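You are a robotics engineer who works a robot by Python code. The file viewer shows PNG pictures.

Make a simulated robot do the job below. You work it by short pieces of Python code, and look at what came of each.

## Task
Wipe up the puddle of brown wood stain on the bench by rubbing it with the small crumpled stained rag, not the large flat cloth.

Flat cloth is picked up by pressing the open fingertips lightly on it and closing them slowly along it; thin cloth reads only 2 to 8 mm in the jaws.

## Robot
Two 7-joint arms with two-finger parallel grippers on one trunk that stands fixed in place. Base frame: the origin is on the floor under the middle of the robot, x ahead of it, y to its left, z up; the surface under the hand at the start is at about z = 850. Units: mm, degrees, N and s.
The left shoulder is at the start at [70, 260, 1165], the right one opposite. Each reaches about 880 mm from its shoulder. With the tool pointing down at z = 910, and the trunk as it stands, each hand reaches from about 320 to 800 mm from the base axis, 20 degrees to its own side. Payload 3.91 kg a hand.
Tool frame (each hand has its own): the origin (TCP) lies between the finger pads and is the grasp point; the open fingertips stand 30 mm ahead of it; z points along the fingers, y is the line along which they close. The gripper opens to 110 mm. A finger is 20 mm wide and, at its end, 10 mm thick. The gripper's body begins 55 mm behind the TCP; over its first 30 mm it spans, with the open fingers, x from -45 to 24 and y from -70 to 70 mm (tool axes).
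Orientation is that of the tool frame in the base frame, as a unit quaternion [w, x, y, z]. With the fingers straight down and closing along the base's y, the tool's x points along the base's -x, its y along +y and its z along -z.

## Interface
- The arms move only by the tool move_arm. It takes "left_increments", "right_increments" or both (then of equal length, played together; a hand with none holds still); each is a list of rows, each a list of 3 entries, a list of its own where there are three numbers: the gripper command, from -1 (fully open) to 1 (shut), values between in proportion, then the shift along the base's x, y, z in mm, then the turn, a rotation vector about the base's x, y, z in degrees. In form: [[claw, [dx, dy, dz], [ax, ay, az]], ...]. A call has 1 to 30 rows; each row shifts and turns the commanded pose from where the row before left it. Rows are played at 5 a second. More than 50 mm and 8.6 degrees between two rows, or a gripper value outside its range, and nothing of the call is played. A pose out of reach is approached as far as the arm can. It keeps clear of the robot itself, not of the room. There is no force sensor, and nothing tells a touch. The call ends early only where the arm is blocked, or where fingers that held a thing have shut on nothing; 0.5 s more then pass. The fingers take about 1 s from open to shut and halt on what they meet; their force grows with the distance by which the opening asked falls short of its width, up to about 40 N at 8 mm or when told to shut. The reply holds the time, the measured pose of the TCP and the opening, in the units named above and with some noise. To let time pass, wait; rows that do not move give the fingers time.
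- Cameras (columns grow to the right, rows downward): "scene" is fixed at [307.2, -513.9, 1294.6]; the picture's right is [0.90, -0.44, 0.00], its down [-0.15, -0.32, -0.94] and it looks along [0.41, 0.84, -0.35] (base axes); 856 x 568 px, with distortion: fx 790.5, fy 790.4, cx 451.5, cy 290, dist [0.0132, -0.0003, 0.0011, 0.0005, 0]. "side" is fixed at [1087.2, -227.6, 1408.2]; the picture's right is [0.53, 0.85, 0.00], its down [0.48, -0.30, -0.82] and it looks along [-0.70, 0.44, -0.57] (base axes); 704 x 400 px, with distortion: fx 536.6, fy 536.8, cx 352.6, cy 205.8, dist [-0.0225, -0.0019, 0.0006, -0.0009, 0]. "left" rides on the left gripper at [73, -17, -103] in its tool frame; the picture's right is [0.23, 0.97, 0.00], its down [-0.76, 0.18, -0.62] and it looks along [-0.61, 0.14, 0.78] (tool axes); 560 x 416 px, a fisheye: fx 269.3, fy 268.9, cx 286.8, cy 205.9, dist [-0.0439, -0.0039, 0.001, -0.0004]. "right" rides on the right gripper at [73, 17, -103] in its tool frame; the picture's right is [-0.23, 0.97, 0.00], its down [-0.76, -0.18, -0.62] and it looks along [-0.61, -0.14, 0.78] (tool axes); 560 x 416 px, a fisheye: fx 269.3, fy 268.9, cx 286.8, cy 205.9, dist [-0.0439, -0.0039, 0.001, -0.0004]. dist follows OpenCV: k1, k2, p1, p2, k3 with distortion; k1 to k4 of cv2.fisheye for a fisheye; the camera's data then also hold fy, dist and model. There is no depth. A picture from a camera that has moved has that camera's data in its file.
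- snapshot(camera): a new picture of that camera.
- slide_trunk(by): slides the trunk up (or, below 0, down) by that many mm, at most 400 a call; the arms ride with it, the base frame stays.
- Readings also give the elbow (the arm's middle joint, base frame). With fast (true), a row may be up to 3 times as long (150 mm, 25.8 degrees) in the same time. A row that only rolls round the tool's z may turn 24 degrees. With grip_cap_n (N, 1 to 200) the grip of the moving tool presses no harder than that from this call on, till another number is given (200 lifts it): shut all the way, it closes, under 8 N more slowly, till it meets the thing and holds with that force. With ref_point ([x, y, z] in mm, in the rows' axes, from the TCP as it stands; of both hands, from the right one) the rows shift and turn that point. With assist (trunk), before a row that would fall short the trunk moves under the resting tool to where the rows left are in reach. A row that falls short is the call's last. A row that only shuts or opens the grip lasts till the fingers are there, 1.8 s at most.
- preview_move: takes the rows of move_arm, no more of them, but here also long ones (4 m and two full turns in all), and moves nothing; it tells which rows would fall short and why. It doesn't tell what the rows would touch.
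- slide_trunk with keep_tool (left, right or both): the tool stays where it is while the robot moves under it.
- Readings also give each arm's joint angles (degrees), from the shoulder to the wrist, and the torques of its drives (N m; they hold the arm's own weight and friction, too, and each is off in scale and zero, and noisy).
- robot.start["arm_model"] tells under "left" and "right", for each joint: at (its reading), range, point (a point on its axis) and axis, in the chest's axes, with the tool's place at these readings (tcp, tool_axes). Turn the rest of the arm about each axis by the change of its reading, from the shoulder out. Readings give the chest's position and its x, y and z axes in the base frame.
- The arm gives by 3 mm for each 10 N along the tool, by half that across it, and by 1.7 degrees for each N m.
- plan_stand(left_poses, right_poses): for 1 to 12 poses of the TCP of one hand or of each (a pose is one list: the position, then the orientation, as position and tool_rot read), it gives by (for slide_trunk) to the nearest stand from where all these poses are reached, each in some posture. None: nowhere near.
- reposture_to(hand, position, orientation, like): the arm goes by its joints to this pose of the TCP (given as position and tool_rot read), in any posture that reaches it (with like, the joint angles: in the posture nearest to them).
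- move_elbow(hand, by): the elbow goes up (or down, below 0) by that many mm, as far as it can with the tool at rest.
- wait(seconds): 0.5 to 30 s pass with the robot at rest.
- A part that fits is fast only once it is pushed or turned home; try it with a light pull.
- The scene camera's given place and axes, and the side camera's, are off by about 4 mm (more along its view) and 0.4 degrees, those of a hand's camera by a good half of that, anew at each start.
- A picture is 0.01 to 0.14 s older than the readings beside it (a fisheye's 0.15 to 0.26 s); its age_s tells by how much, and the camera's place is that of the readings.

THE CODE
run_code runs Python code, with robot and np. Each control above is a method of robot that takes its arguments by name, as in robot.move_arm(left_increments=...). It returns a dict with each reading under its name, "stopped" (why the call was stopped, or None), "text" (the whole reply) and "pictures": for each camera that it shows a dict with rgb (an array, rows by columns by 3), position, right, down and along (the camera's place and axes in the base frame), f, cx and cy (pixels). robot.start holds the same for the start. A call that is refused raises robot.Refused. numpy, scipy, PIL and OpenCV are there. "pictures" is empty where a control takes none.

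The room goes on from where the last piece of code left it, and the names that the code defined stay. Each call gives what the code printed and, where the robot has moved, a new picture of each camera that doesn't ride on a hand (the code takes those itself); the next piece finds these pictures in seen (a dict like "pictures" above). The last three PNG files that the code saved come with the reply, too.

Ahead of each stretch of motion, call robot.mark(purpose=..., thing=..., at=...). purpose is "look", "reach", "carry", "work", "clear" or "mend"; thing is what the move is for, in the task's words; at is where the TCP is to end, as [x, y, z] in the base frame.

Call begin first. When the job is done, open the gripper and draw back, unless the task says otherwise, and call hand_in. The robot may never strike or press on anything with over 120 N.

Request:
begin()

```text
The code runs in /workdir/runs/start0.
time_s: 0.0
left_position: [590.9, 281.5, 1140.3]
left_tool_rot: [0.0, -0.001, 1.0, 0.001]
left_grip_width: 110.0
left_joint angles: [130.6, 20.2, -127.2, 72.5, -83.6, 41.8, 131.9]
left_joint torques: [22.64, -1.02, 4.28, -4.91, -0.26, -0.41, -0.28]
left_elbow: [359.4, 368.2, 1386.3]
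right_position: [624.7, -107.7, 1166.3]
right_tool_rot: [0.0, 0.0, 1.0, 0.0]
right_grip_width: 110.2
right_joint angles: [127.5, -10.9, -142.3, 43.4, -83.5, 66.6, 129.3]
right_joint torques: [26.73, 5.26, 2.03, -6.05, -0.08, 0.2, 0.1]
right_elbow: [374.6, -171.0, 1370.6]
trunk travel left (down, up): [-675.0, 265.0]
chest position: [1.2, 0.4, 1163.9]
chest axes: [[1.0, -0.0002, -0.0002], [0.0002, 1.0, -0.0001], [0.0002, 0.0001, 1.0]]
at 0 s; pictures: scene, side
```

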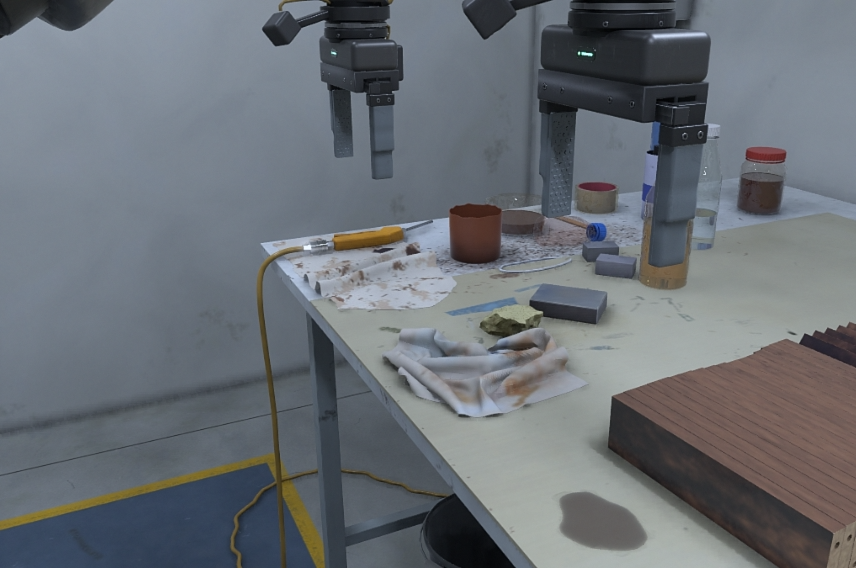

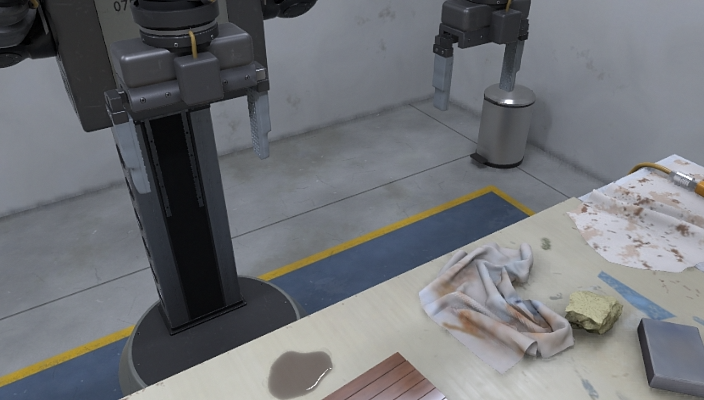

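```python
from PIL import Image
import cv2
print(robot.start.keys())
P={}
for c in ['scene','side','left','right']:
    r=robot.snapshot(camera=c)
    p=r['pictures'][c]; P[c]=p
    print(c,{k:v for k,v in p.items() if k!='rgb'})
def save(p,name,box=None,s=2):
    im=Image.fromarray(p['rgb'])
    if box: im=im.crop(box)
    im.resize((int(im.width*s),int(im.height*s)),Image.LANCZOS).save(name)
save(P['left'],'left.png');save(P['right'],'right.png');save(P['scene'],'scene.png',(260,200,700,568),3)
print(robot.start['arm_model'])
```

```text
dict_keys(['stopped', 'text', 'time_s', 'left_position', 'left_tool_rot', 'left_grip_width', 'left_joint angles', 'left_joint torques', 'left_elbow', 'right_position', 'right_tool_rot', 'right_grip_width', 'right_joint angles', 'right_joint torques', 'right_elbow', 'trunk travel left (down, up)', 'chest position', 'chest axes', 'pictures', 'arm_model'])
scene {'position': array([ 307.2, -513.9, 1294.6]), 'right': array([ 0.8986, -0.4388,  0.    ]), 'down': array([-0.1548, -0.3171, -0.9357]), 'along': array([ 0.4106,  0.8408, -0.3528]), 'f': 790.5, 'cx': 451.5, 'cy': 290.0, 'fy': 790.4, 'dist': array([ 0.0132, -0.0003,  0.0011,  0.0005,  0.    ]), 'model': 'radial', 'age_s': 0.018}
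side {'position': array([1087.2, -227.6, 1408.2]), 'right': array([0.5305, 0.8477, 0.    ]), 'down': array([ 0.4823, -0.3019, -0.8223]), 'along': array([-0.6971,  0.4363, -0.569 ]), 'f': 536.6, 'cx': 352.6, 'cy': 205.8, 'fy': 536.8, 'dist': array([-0.0225, -0.0019,  0.0006, -0.0009,  0.    ]), 'model': 'radial', 'age_s': 0.021}
left {'position': array([ 519.8,  264.9, 1243.3]), 'right': array([-2.266e-01,  9.740e-01, -7.000e-04]), 'down': array([0.7621, 0.1777, 0.6226]), 'along': array([ 0.6066,  0.1406, -0.7825]), 'f': 269.3, 'cx': 286.8, 'cy': 205.9, 'fy': 268.9, 'dist': array([-0.0439, -0.0039,  0.001 , -0.0004]), 'model': 'fisheye', 'age_s': 0.179}
right {'position': array([ 549.2,  -89.3, 1267.8]), 'right': array([2.275e-01, 9.737e-01, 7.000e-04]), 'down': array([ 0.7619, -0.1785,  0.6226]), 'along': array([ 0.6064, -0.1411, -0.7825]), 'f': 269.3, 'cx': 286.8, 'cy': 205.9, 'fy': 268.9, 'dist': array([-0.0439, -0.0039,  0.001 , -0.0004]), 'model': 'fisheye', 'age_s': 0.25}
{'left': {'at': [130.59, 20.24, -127.16, 72.46, -83.65, 41.78, 131.88], 'range': [[-66.0, 170.0], [-23.0, 147.0], [-147.0, 147.0], [2.0, 144.0], [-84.0, 84.0], [-115.0, 115.0], [-172.0, 172.0]], 'point': [[69.8, 187.7, 0.1], [69.8, 260.0, 0.1], [150.6, 299.3, 69.4], [358.0, 367.7, 222.5], [556.6, 243.7, 224.1], [591.1, 282.1, 166.3], [591.1, 282.1, 111.3]], 'axis': [[0.0, -1.0, -0.0001], [-0.6508, -0.0001, 0.7593], [-0.7124, -0.3459, -0.6106], [0.3599, 0.5669, -0.741], [-0.4977, -0.5551, -0.6664], [-0.7444, 0.6677, -0.0001], [-0.0002, 0.0, 1.0]], 'slides': [False, False, False, False, False, False, False], 'tcp': [591.1, 282.1, -23.7], 'tool_axes': [[-1.0, 0.0001, -0.0002], [0.0001, 1.0, 0.0], [0.0002, 0.0, -1.0]]}, 'right': {'at': [127.48, -10.85, -142.33, 43.36, -83.55, 66.63, 129.28], 'range': [[-66.0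, 170.0], [-23.0, 147.0], [-147.0, 147.0], [2.0, 144.0], [-84.0, 84.0], [-115.0, 115.0], [-172.0, 172.0]], 'point': [[69.8, -187.9, 0.1], [69.8, -260.3, 0.1], [158.2, -238.9, 67.9], [376.7, -170.4, 204.6], [578.2, -52.6, 222.7], [623.3, -107.7, 192.0], [623.3, -107.7, 137.0]], 'axis': [[0.0, -1.0, -0.0001], [0.6086, 0.0001, -0.7934], [0.7793, 0.1882, 0.5978], [-0.4902, 0.7774, 0.3942], [0.2511, -0.3072, 0.9179], [0.7743, 0.6328, -0.0001], [-0.0001, 0.0001, -1.0]], 'slides': [False, False, False, False, False, False, False], 'tcp': [623.2, -107.7, 2.0], 'tool_axes': [[-1.0, 0.0003, 0.0001], [0.0003, 1.0, 0.0001], [-0.0001, 0.0001, -1.0]]}}
at 0 s; pictures: left.png, right.png, scene.png
```

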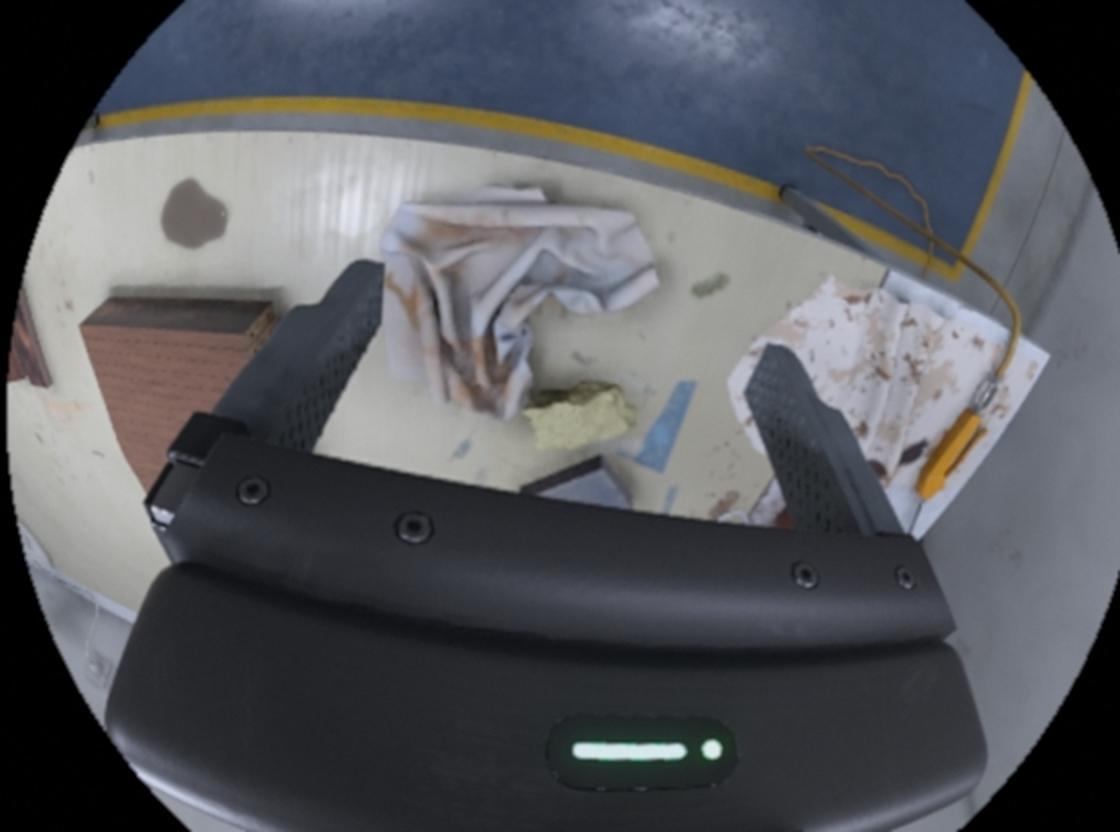

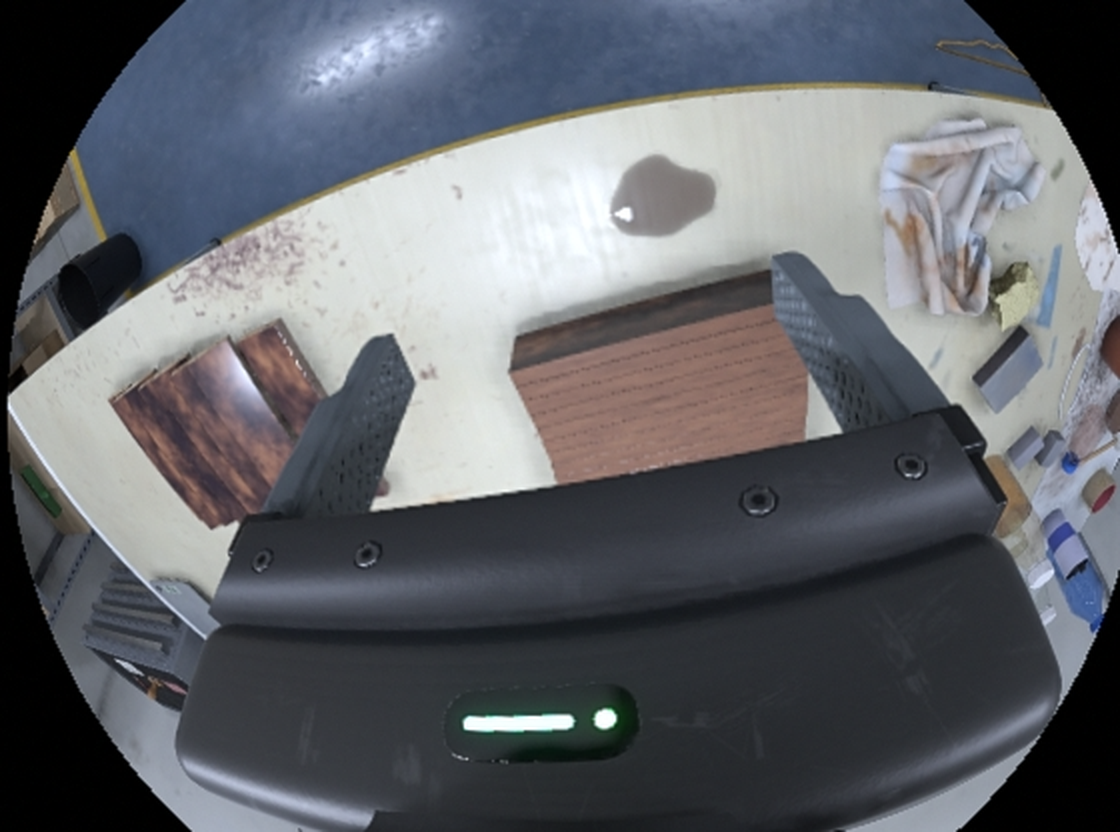

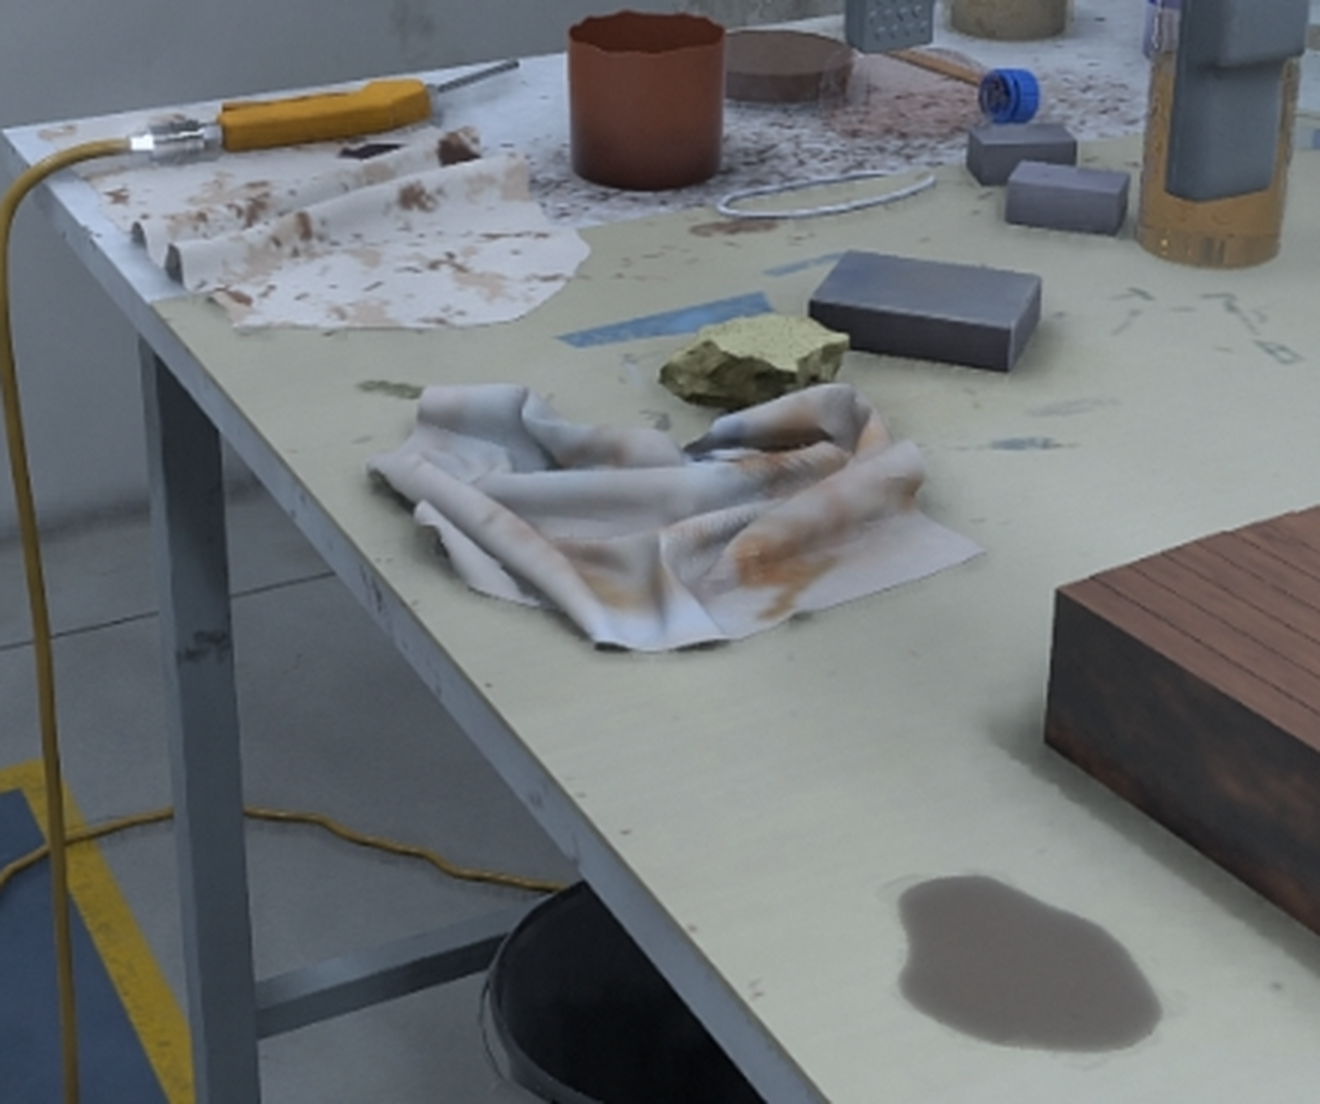

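```python
def Kmat(p): return np.array([[p['f'],0,p['cx']],[0,p['fy'],p['cy']],[0,0,1]])
def Rm(p):
    R=np.array([p['right'],p['down'],p['along']]);u,s,v=np.linalg.svd(R);return u@v
def ray(p,uv):
    a=np.array(uv,float).reshape(-1,1,2)
    if p['model']=='fisheye': n=cv2.fisheye.undistortPoints(a,Kmat(p),np.array(p['dist']))
    else: n=cv2.undistortPoints(a,Kmat(p),np.array(p['dist']))
    n=n.reshape(-1,2); d=np.c_[n,np.ones(len(n))]@Rm(p)
    return d/np.linalg.norm(d,axis=1)[:,None]
def onz(p,uv,z):
    d=ray(p,uv);o=np.array(p['position']);return o+d*((z-o[2])/d[:,2])[:,None]
def proj(p,X):
    X=np.array(X,float).reshape(-1,3);C=(X-p['position'])@Rm(p).T
    if p['model']=='fisheye':
        r=np.hypot(C[:,0],C[:,1]);th=np.arctan2(r,C[:,2]);k=p['dist']
        td=th*(1+k[0]*th**2+k[1]*th**4+k[2]*th**6+k[3]*th**8)
        return np.c_[p['f']*td*C[:,0]/(r+1e-9)+p['cx'],p['fy']*td*C[:,1]/(r+1e-9)+p['cy']]
    x=C[:,0]/C[:,2];y=C[:,1]/C[:,2];r2=x*x+y*y;k1,k2,p1,p2,k3=p['dist']
    g=1+k1*r2+k2*r2**2+k3*r2**3
    return np.c_[p['f']*(x*g+2*p1*x*y+p2*(r2+2*x*x))+p['cx'],p['fy']*(y*g+p1*(r2+2*y*y)+2*p2*x*y)+p['cy']]
def tri(obs):
    A=np.zeros((3,3));b=np.zeros(3);L=[]
    for p,uv in obs:
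        d=ray(p,uv)[0];M=np.eye(3)-np.outer(d,d);A+=M;b+=M@p['position'];L.append((M,p['position']))
    X=np.linalg.solve(A,b);return X.round(1),[round(float(np.linalg.norm(M@(X-o))),1) for M,o in L]
def ortho(p,z,xr=(400,850),yr=(-250,500),s=1.6,grid=True):
    # up = +x, left = +y
    xs=np.arange(xr[1],xr[0],-1/s);ys=np.arange(yr[1],yr[0],-1/s)
    Y,X=np.meshgrid(ys,xs);uv=proj(p,np.c_[X.ravel(),Y.ravel(),np.full(X.size,z)]).astype(np.float32)
    im=cv2.remap(p['rgb'],uv[:,0].reshape(X.shape),uv[:,1].reshape(X.shape),cv2.INTER_CUBIC)
    if grid:
        for x in range(int(np.ceil(xr[0]/50)*50),xr[1],50):
            r=int((xr[1]-x)*s);im[min(r,im.shape[0]-1),::4]=(255,0,0);cv2.putText(im,str(x),(0,r-2),0,.4,(255,0,0))
        for y in range(int(np.ceil(yr[0]/50)*50),yr[1],50):
            c=int((yr[1]-y)*s);im[::4,min(c,im.shape[1]-1)]=(255,0,0);cv2.putText(im,str(y),(c+2,12),0,.4,(255,0,0))
    return im
# puddle contours
def blob(p,seed,tol=22):
    g=cv2.GaussianBlur(p['rgb'],(3,3),0).astype(int);c=g[seed[1],seed[0]]
    m=(np.abs(g-c).max(2)<tol).astype(np.uint8)
    n,l=cv2.connectedComponents(m);m=(l==l[seed[1],seed[0]]).astype(np.uint8)
    cs,_=cv2.findContours(m,cv2.RETR_EXTERNAL,cv2.CHAIN_APPROX_NONE);return cs[0].reshape(-1,2)
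seeds={'scene':(600,520),'side':(295,372),'left':(96,107),'right':(333,97)}
obs=[]
for c,s in seeds.items():
    cn=blob(P[c],s,30);w=onz(P[c],cn,850)
    M=cv2.moments(w[:,:2].astype(np.float32));cen=[M['m10']/M['m00'],M['m01']/M['m00'],850]
    print(c,np.round(cen,1),w.min(0).round(),w.max(0).round(),M['m00'])
    obs.append((P[c],proj(P[c],cen)[0]))
print(tri(obs))
print('ragcorner',tri([(P['scene'],(260+985/3,200+551/3)),(P['side'],(501.5,373.5)),(P['left'],(195,189)),(P['right'],(444.5,153.5))]))
Image.fromarray(np.vstack([ortho(P['left'],850),ortho(P['right'],850)])).save('o1.png')
Image.fromarray(np.vstack([ortho(P['scene'],850),ortho(P['side'],850)])).save('o2.png')
save(P['side'],'side.png',(400,200,704,400),4)
```

```text
scene [685.4 -39.9 850. ] [648. -83. 850.] [719.   6. 850.] 4391.310242296146
side [679.3 -54.4 850. ] [644. -95. 850.] [712.  -9. 850.] 3918.6363867290784
left [681.6 -55.2 850. ] [646. -96. 850.] [713. -13. 850.] 3846.077729603421
right [675.8 -43.8 850. ] [641. -84. 850.] [707.  -4. 850.] 3491.1737942617183
(array([678.4, -49.3, 854.7]), [3.2, 6.8, 1.9, 6.3])
ragcorner (array([817.2, 163.4, 857. ]), [5.3, 5.7, 1.7, 6.1])
at 0 s; pictures: o1.png, o2.png, side.png
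```

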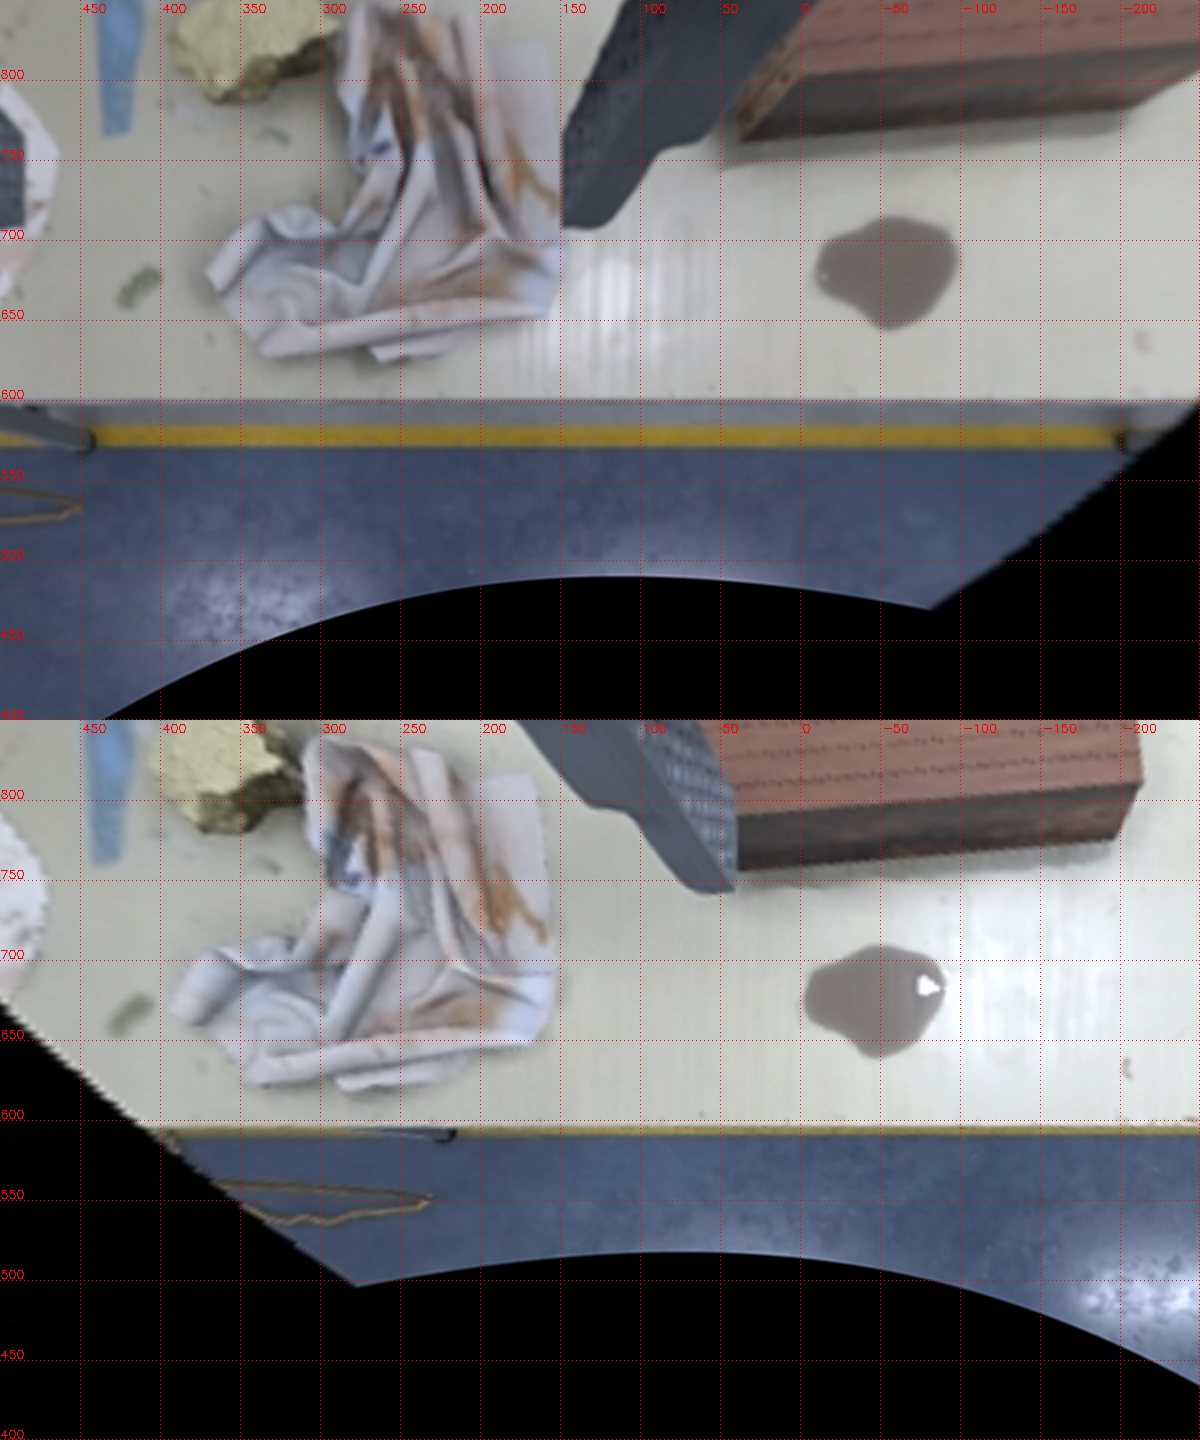

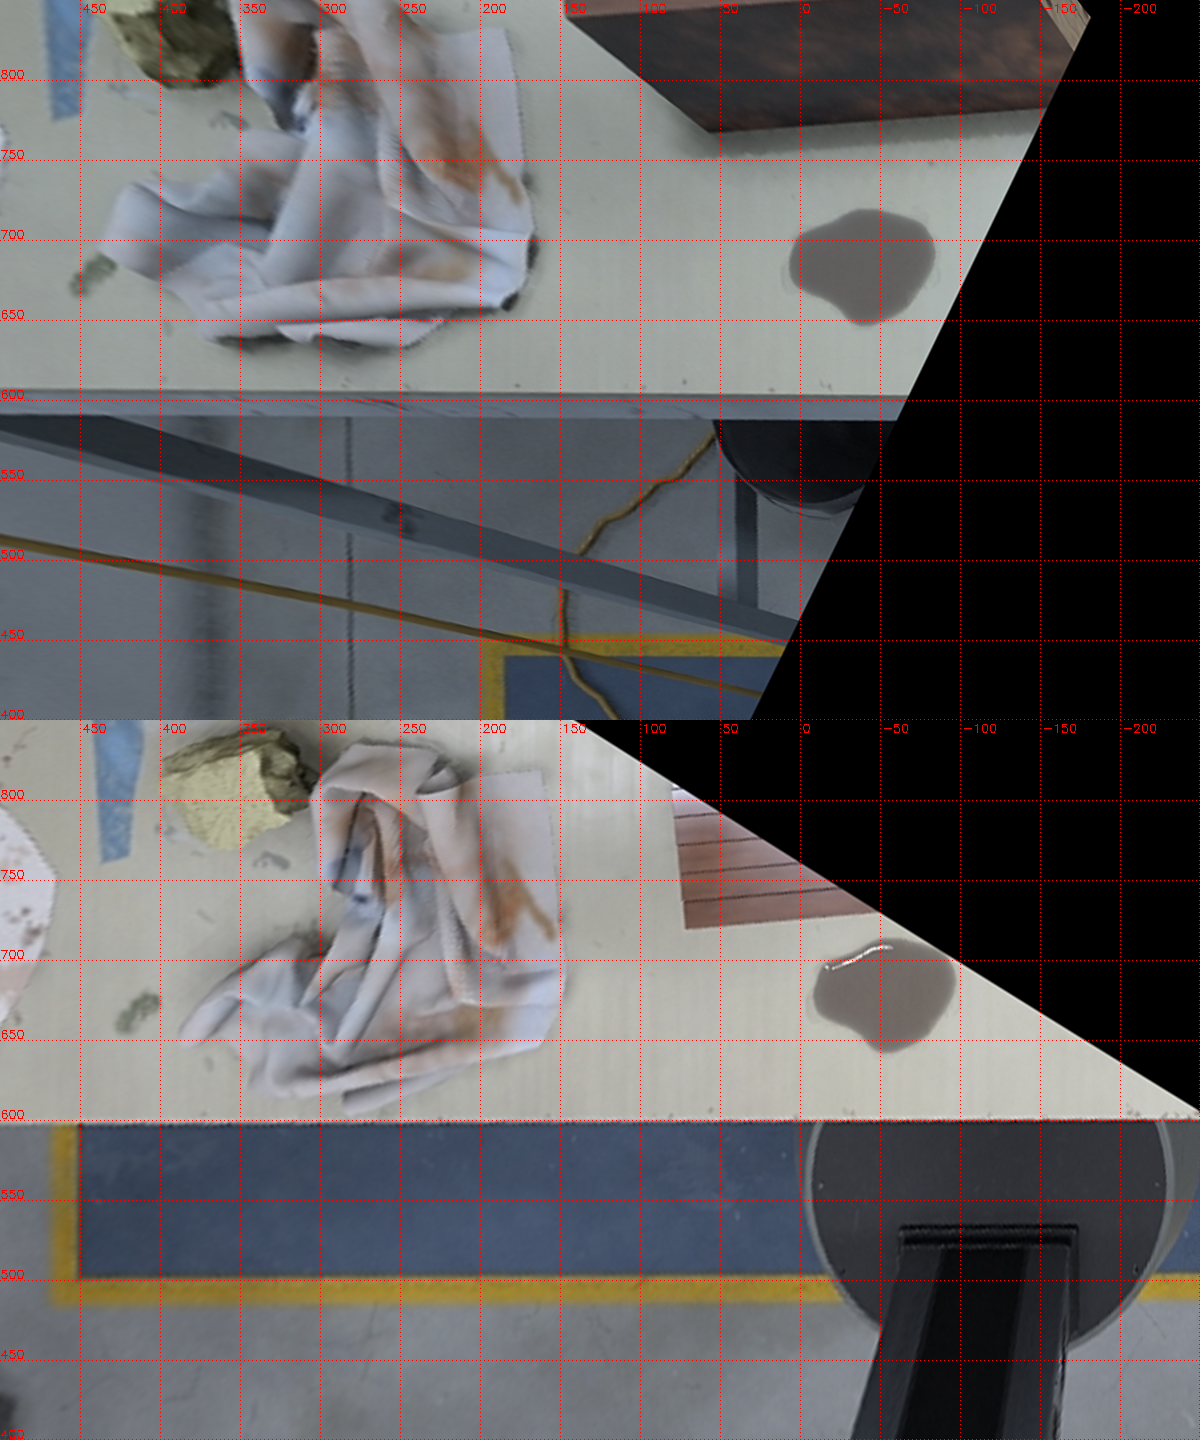

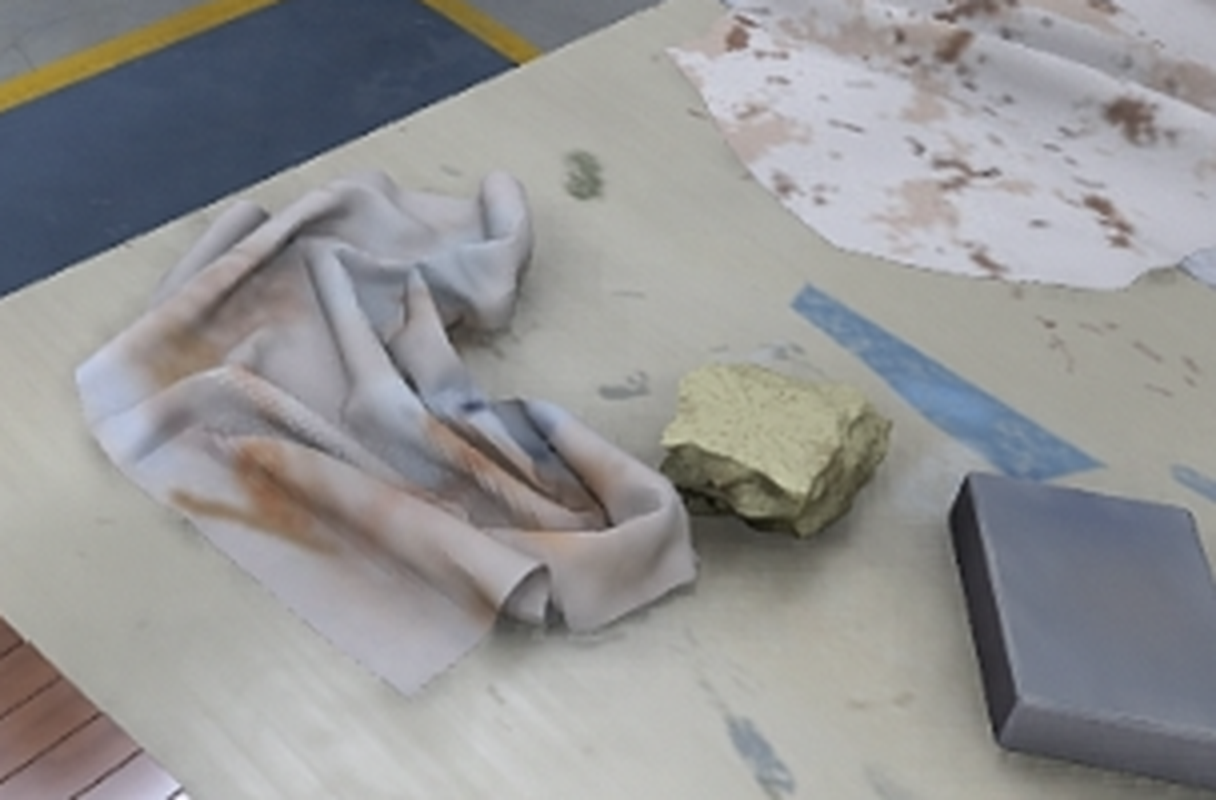

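```python
from scipy.spatial.transform import Rotation as Rot
R0=Rot.from_quat([0,1,0,0])
def q2R(q): return Rot.from_quat([q[1],q[2],q[3],q[0]])
def R2q(R): q=R.as_quat();return [float(q[3]),float(q[0]),float(q[1]),float(q[2])]
def ori(yaw,tilt): return Rot.from_euler('z',yaw,degrees=True)*Rot.from_euler('y',-tilt,degrees=True)*R0
print(ori(-25,20).apply([0,0,1]))
cur=[np.array(robot.start['left_position']),R0]
def longrows(wps,start=None):
    p,R=start or cur;rows=[]
    for g,q,S in wps:
        q=np.array(q,float);rows.append([g,(q-p).tolist(),(S*R.inv()).as_rotvec(degrees=True).tolist()]);p,R=q,S
    return rows
for tilt in [10,20,25,30]:
    W=ori(-25,tilt)
    wps=[(-1,[725,235,970],R0),(-1,[725,235,884],R0),(1,[700,220,1020],ori(-5,5)),(1,[670,20,1000],W),(1,[670,0,884],W),(1,[670,-120,884],W),(1,[700,-110,884],W),(1,[700,10,884],W),(1,[635,10,884],W),(1,[635,-120,884],W)]
    print(tilt,robot.preview_move(left_increments=longrows(wps))['text'])
    print(robot.plan_stand(left_poses=[list(map(float,q))+R2q(S) for g,q,S in wps])['text'])
# block height
print('block top corner',tri([(P['scene'],(260+1058/3,200+590/3)),(P['side'],(398.5,352)),(P['left'],(126,168))]))
print('block top corner',tri([(P['scene'],(260+1058/3,200+590/3)),(P['side'],(398.5,352))]))
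Image.fromarray(ortho(P['left'],854,(550,1000),(100,850))).save('o1.png')
```

```text
[ 0.30997552 -0.14454396 -0.93969262]
10 left hand would fall short: row 1, 2, 6, 7, 8, 10 (row 1: joint 3 at its end (1 is at the shoulder); short by 34.0 mm and 0.0 degrees; no clear posture reaches the last pose from here; it does with the tool turned by [5.0, -14.0, 2.0] degrees about the base axes; with assist the robot looks for a place from which the rows are in reach)
by: None
20 left hand would fall short: row 1, 2, 6, 9, 10 (row 1: joint 3 at its end (1 is at the shoulder); short by 34.0 mm and 0.0 degrees; another posture of the arm reaches the last pose; with assist the robot looks for a place from which the rows are in reach)
by: None
25 left hand would fall short: row 1, 2, 6, 10 (row 1: joint 3 at its end (1 is at the shoulder); short by 34.0 mm and 0.0 degrees; another posture of the arm reaches the last pose; with assist the robot looks for a place from which the rows are in reach)
by: None
30 left hand would fall short: row 1, 2, 7 (row 1: joint 3 at its end (1 is at the shoulder); short by 34.0 mm and 0.0 degrees; another posture of the arm reaches the last pose; with assist the robot looks for a place from which the rows are in reach)
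by: None
block top corner (array([760.8,  46. , 911. ]), [4.4, 5.6, 3.4])
block top corner (array([760.4,  42.2, 914.4]), [4.1, 4.1])
at 0 s; pictures: scene, side, o1.png
```

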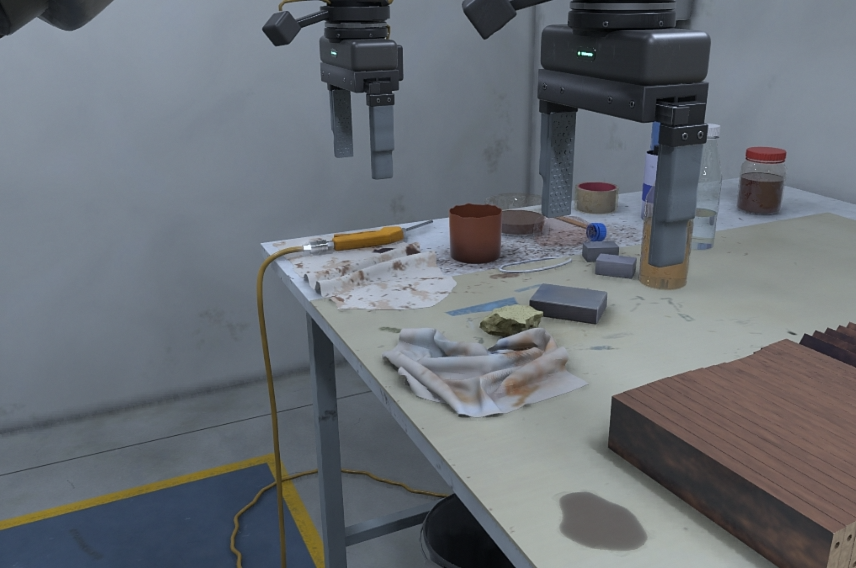

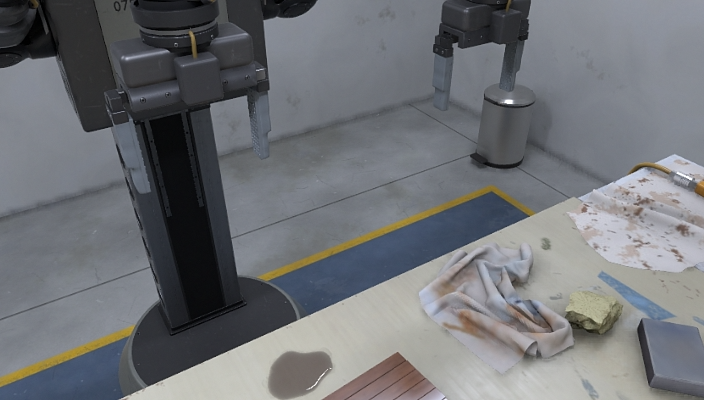

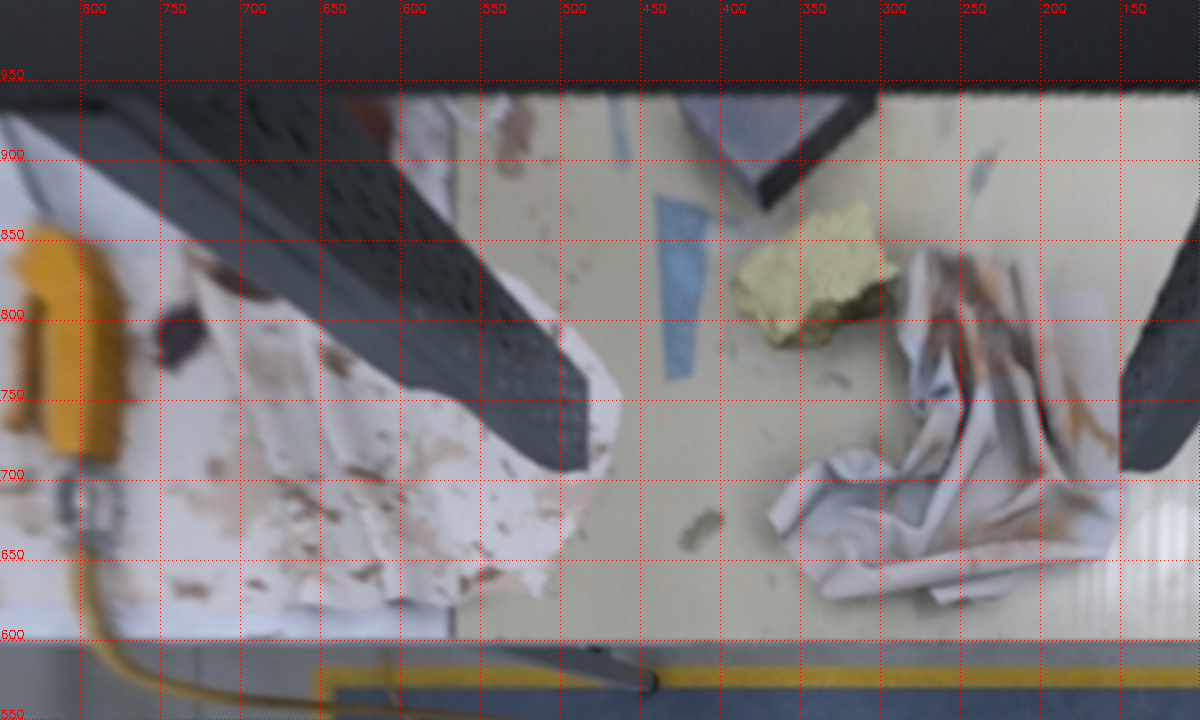

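```python
for gt in [5,10,15,20,25,30]:
    for yaw in [0,-15]:
        G=ori(yaw,gt)
        wps=[(-1,[705,235,970],G),(-1,[715,235,882],G)]
        print(gt,yaw,robot.preview_move(left_increments=longrows(wps))['text'][:170])
G=ori(-10,20)
for tilt in [25,30,35,40]:
  for yaw in [-20,-30,-40]:
    W=ori(yaw,tilt);d=W.apply([0,0,30])
    tips=[[670,40,950],[675,20,854],[675,-120,854],[705,-110,854],[705,10,854],[645,10,854],[645,-120,854]]
    wps=[(-1,[705,235,970],G),(-1,[715,235,882],G),(1,[680,220,1020],G)]+[(1,np.array(t)-d,W) for t in tips]
    print(tilt,yaw,robot.preview_move(left_increments=longrows(wps))['text'][:200])
print(robot.preview_move(left_increments=longrows(wps)))
```

```text
5 0 every row is in reach
5 -15 every row is in reach
10 0 every row is in reach
10 -15 every row is in reach
15 0 every row is in reach
15 -15 every row is in reach
20 0 every row is in reach
20 -15 every row is in reach
25 0 every row is in reach
25 -15 every row is in reach
30 0 every row is in reach
30 -15 every row is in reach
25 -20 left hand would fall short: row 8 (row 8: the arm would meet the other arm; short by 116.0 mm and 0.0 degrees; another posture of the arm reaches the last pose; with assist the robot looks for a place
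25 -30 left hand would fall short: row 8 (row 8: the arm would meet the other arm; short by 107.0 mm and 0.0 degrees; another posture of the arm reaches the last pose; with assist the robot looks for a place
25 -40 left hand would fall short: row 7, 8, 9 (row 7: the arm would meet the other arm; short by 11.0 mm and 0.0 degrees; another posture of the arm reaches the last pose; with assist the robot looks for a 
30 -20 every row is in reach
30 -30 every row is in reach
30 -40 every row is in reach
35 -20 every row is in reach
35 -30 every row is in reach
35 -40 every row is in reach
40 -20 every row is in reach
40 -30 every row is in reach
40 -40 every row is in reach
{'stopped': None, 'text': 'every row is in reach', 'every row is in reach': '', 'pictures': {}}
at 0 s; pictures: scene, side
```

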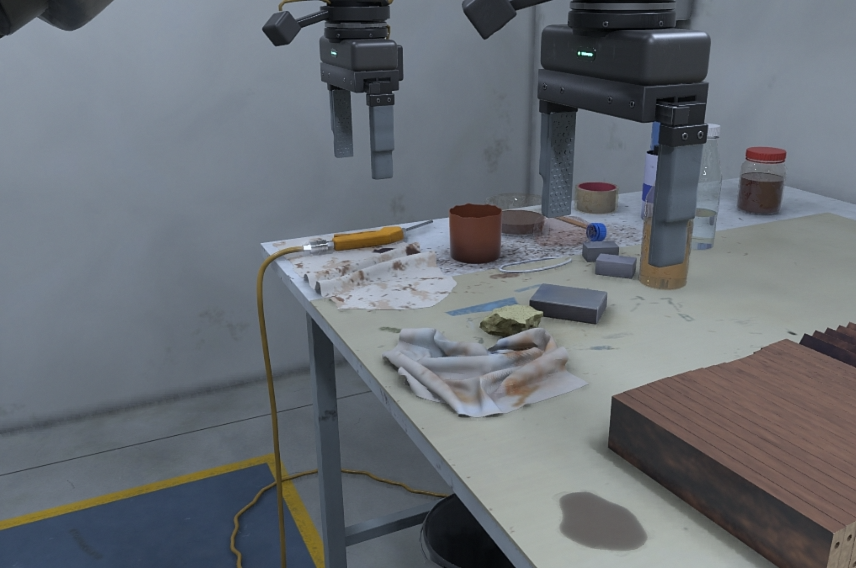

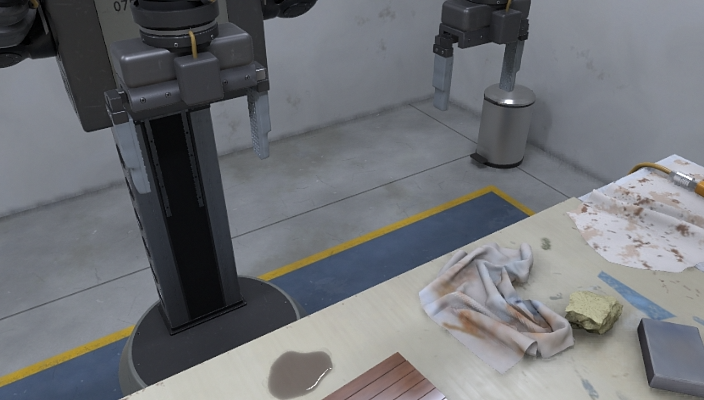

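```python
from scipy.spatial.transform import Slerp
from scipy.interpolate import PchipInterpolator
def ease(n): t=np.arange(1,n+1)/n;return 0.5-0.5*np.cos(np.pi*t)
def seg(p0,Ra,p1,Rb,n,g):
    s=ease(n);sl=Slerp([0,1],Rot.concatenate([Ra,Rb]))
    return [(g,np.array(p0)+(np.array(p1,float)-p0)*k,sl(min(k,1))) for k in s]
def tcp(tip,R): return np.array(tip,float)-R.apply([0,0,30])
def show(r):
    p=np.array(r['left_position']);R=q2R(r['left_tool_rot'])
    print('t',r['time_s'],'stopped',r['stopped'],'pos',p,'err',(p-cur[0]).round(1),'roterr',(R*cur[1].inv()).as_rotvec(degrees=True).round(2),'tip',(p+R.apply([0,0,30])).round(1),'w',r['left_grip_width'])
    print('   q',r['left_joint angles'],'tq',r['left_joint torques'],'chest',r['chest position'])
def play(wps,right=None,**kw):
    rows=longrows(wps)
    if right is not None: kw['right_increments']=right
    r=robot.move_arm(left_increments=rows,**kw)
    cur[0],cur[1]=np.array(wps[-1][1],float),wps[-1][2]
    show(r);return r
G=ori(0,10)
pre=tcp([708,238,935],G)
n=12
w=seg(cur[0],cur[1],pre,G,n,-1)
rp=np.array(robot.start['right_position'])
rr=longrows(seg(rp,R0,[615,-290,1166],R0,n,-1),[rp,R0])
pv=robot.preview_move(left_increments=longrows(w),right_increments=rr);print(pv['text'])
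if 'every row' in pv['text']:
    robot.mark(purpose='reach',thing='small crumpled stained rag',at=tcp([715,238,856],G).tolist())
    r=play(w,rr)
    print(r['text'])
    L1=robot.snapshot(camera='left')['pictures']['left'];R1=robot.snapshot(camera='right')['pictures']['right']
    save(L1,'left.png');save(R1,'right.png')
    Image.fromarray(np.vstack([ortho(L1,853,(550,850)),ortho(P['left'],853,(550,850)),ortho(R1,853,(550,850))])).save('o1.png')
```

```text
every row is in reach
t 3.0 stopped None pos [704.1 239.5 963.2] err [ 1.3  1.5 -1.3] roterr [0.11 0.02 0.01] tip [709.3 239.6 933.7] w 110.0
   q [107.4, 13.5, -125.0, 57.2, -64.8, 23.4, 136.8] tq [27.34, 1.46, 4.23, -4.02, 0.07, -0.54, -0.23] chest [0.9, 0.4, 1165.0]
time_s: 3.0
left_position: [704.1, 239.5, 963.2]
left_tool_rot: [0.087, 0.0, 0.996, 0.001]
left_grip_width: 110.0
left_joint angles: [107.4, 13.5, -125.0, 57.2, -64.8, 23.4, 136.8]
left_joint torques: [27.34, 1.46, 4.23, -4.02, 0.07, -0.54, -0.23]
left_elbow: [432.8, 322.5, 1258.6]
right_position: [614.5, -290.8, 1167.1]
right_tool_rot: [0.0, 0.0, 1.0, 0.0]
right_grip_width: 110.2
right_joint angles: [134.0, 12.0, -144.4, 63.3, -75.1, 56.3, 127.3]
right_joint torques: [25.6, 0.5, 4.09, -5.51, 0.03, 0.11, 0.08]
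right_elbow: [357.2, -321.0, 1408.9]
left joints allow a turn about the tool's z of: [320.0, -50.0]
right joints allow a turn about the tool's z of: [50.0, -300.0]
trunk travel left (down, up): [-675.0, 265.0]
chest position: [0.9, 0.4, 1165.0]
chest axes: [[1.0, 0.0, -0.0003], [0.0, 1.0, -0.0002], [0.0003, 0.0002, 1.0]]
at 3 s; pictures: scene, side, left.png, right.png, o1.png
```

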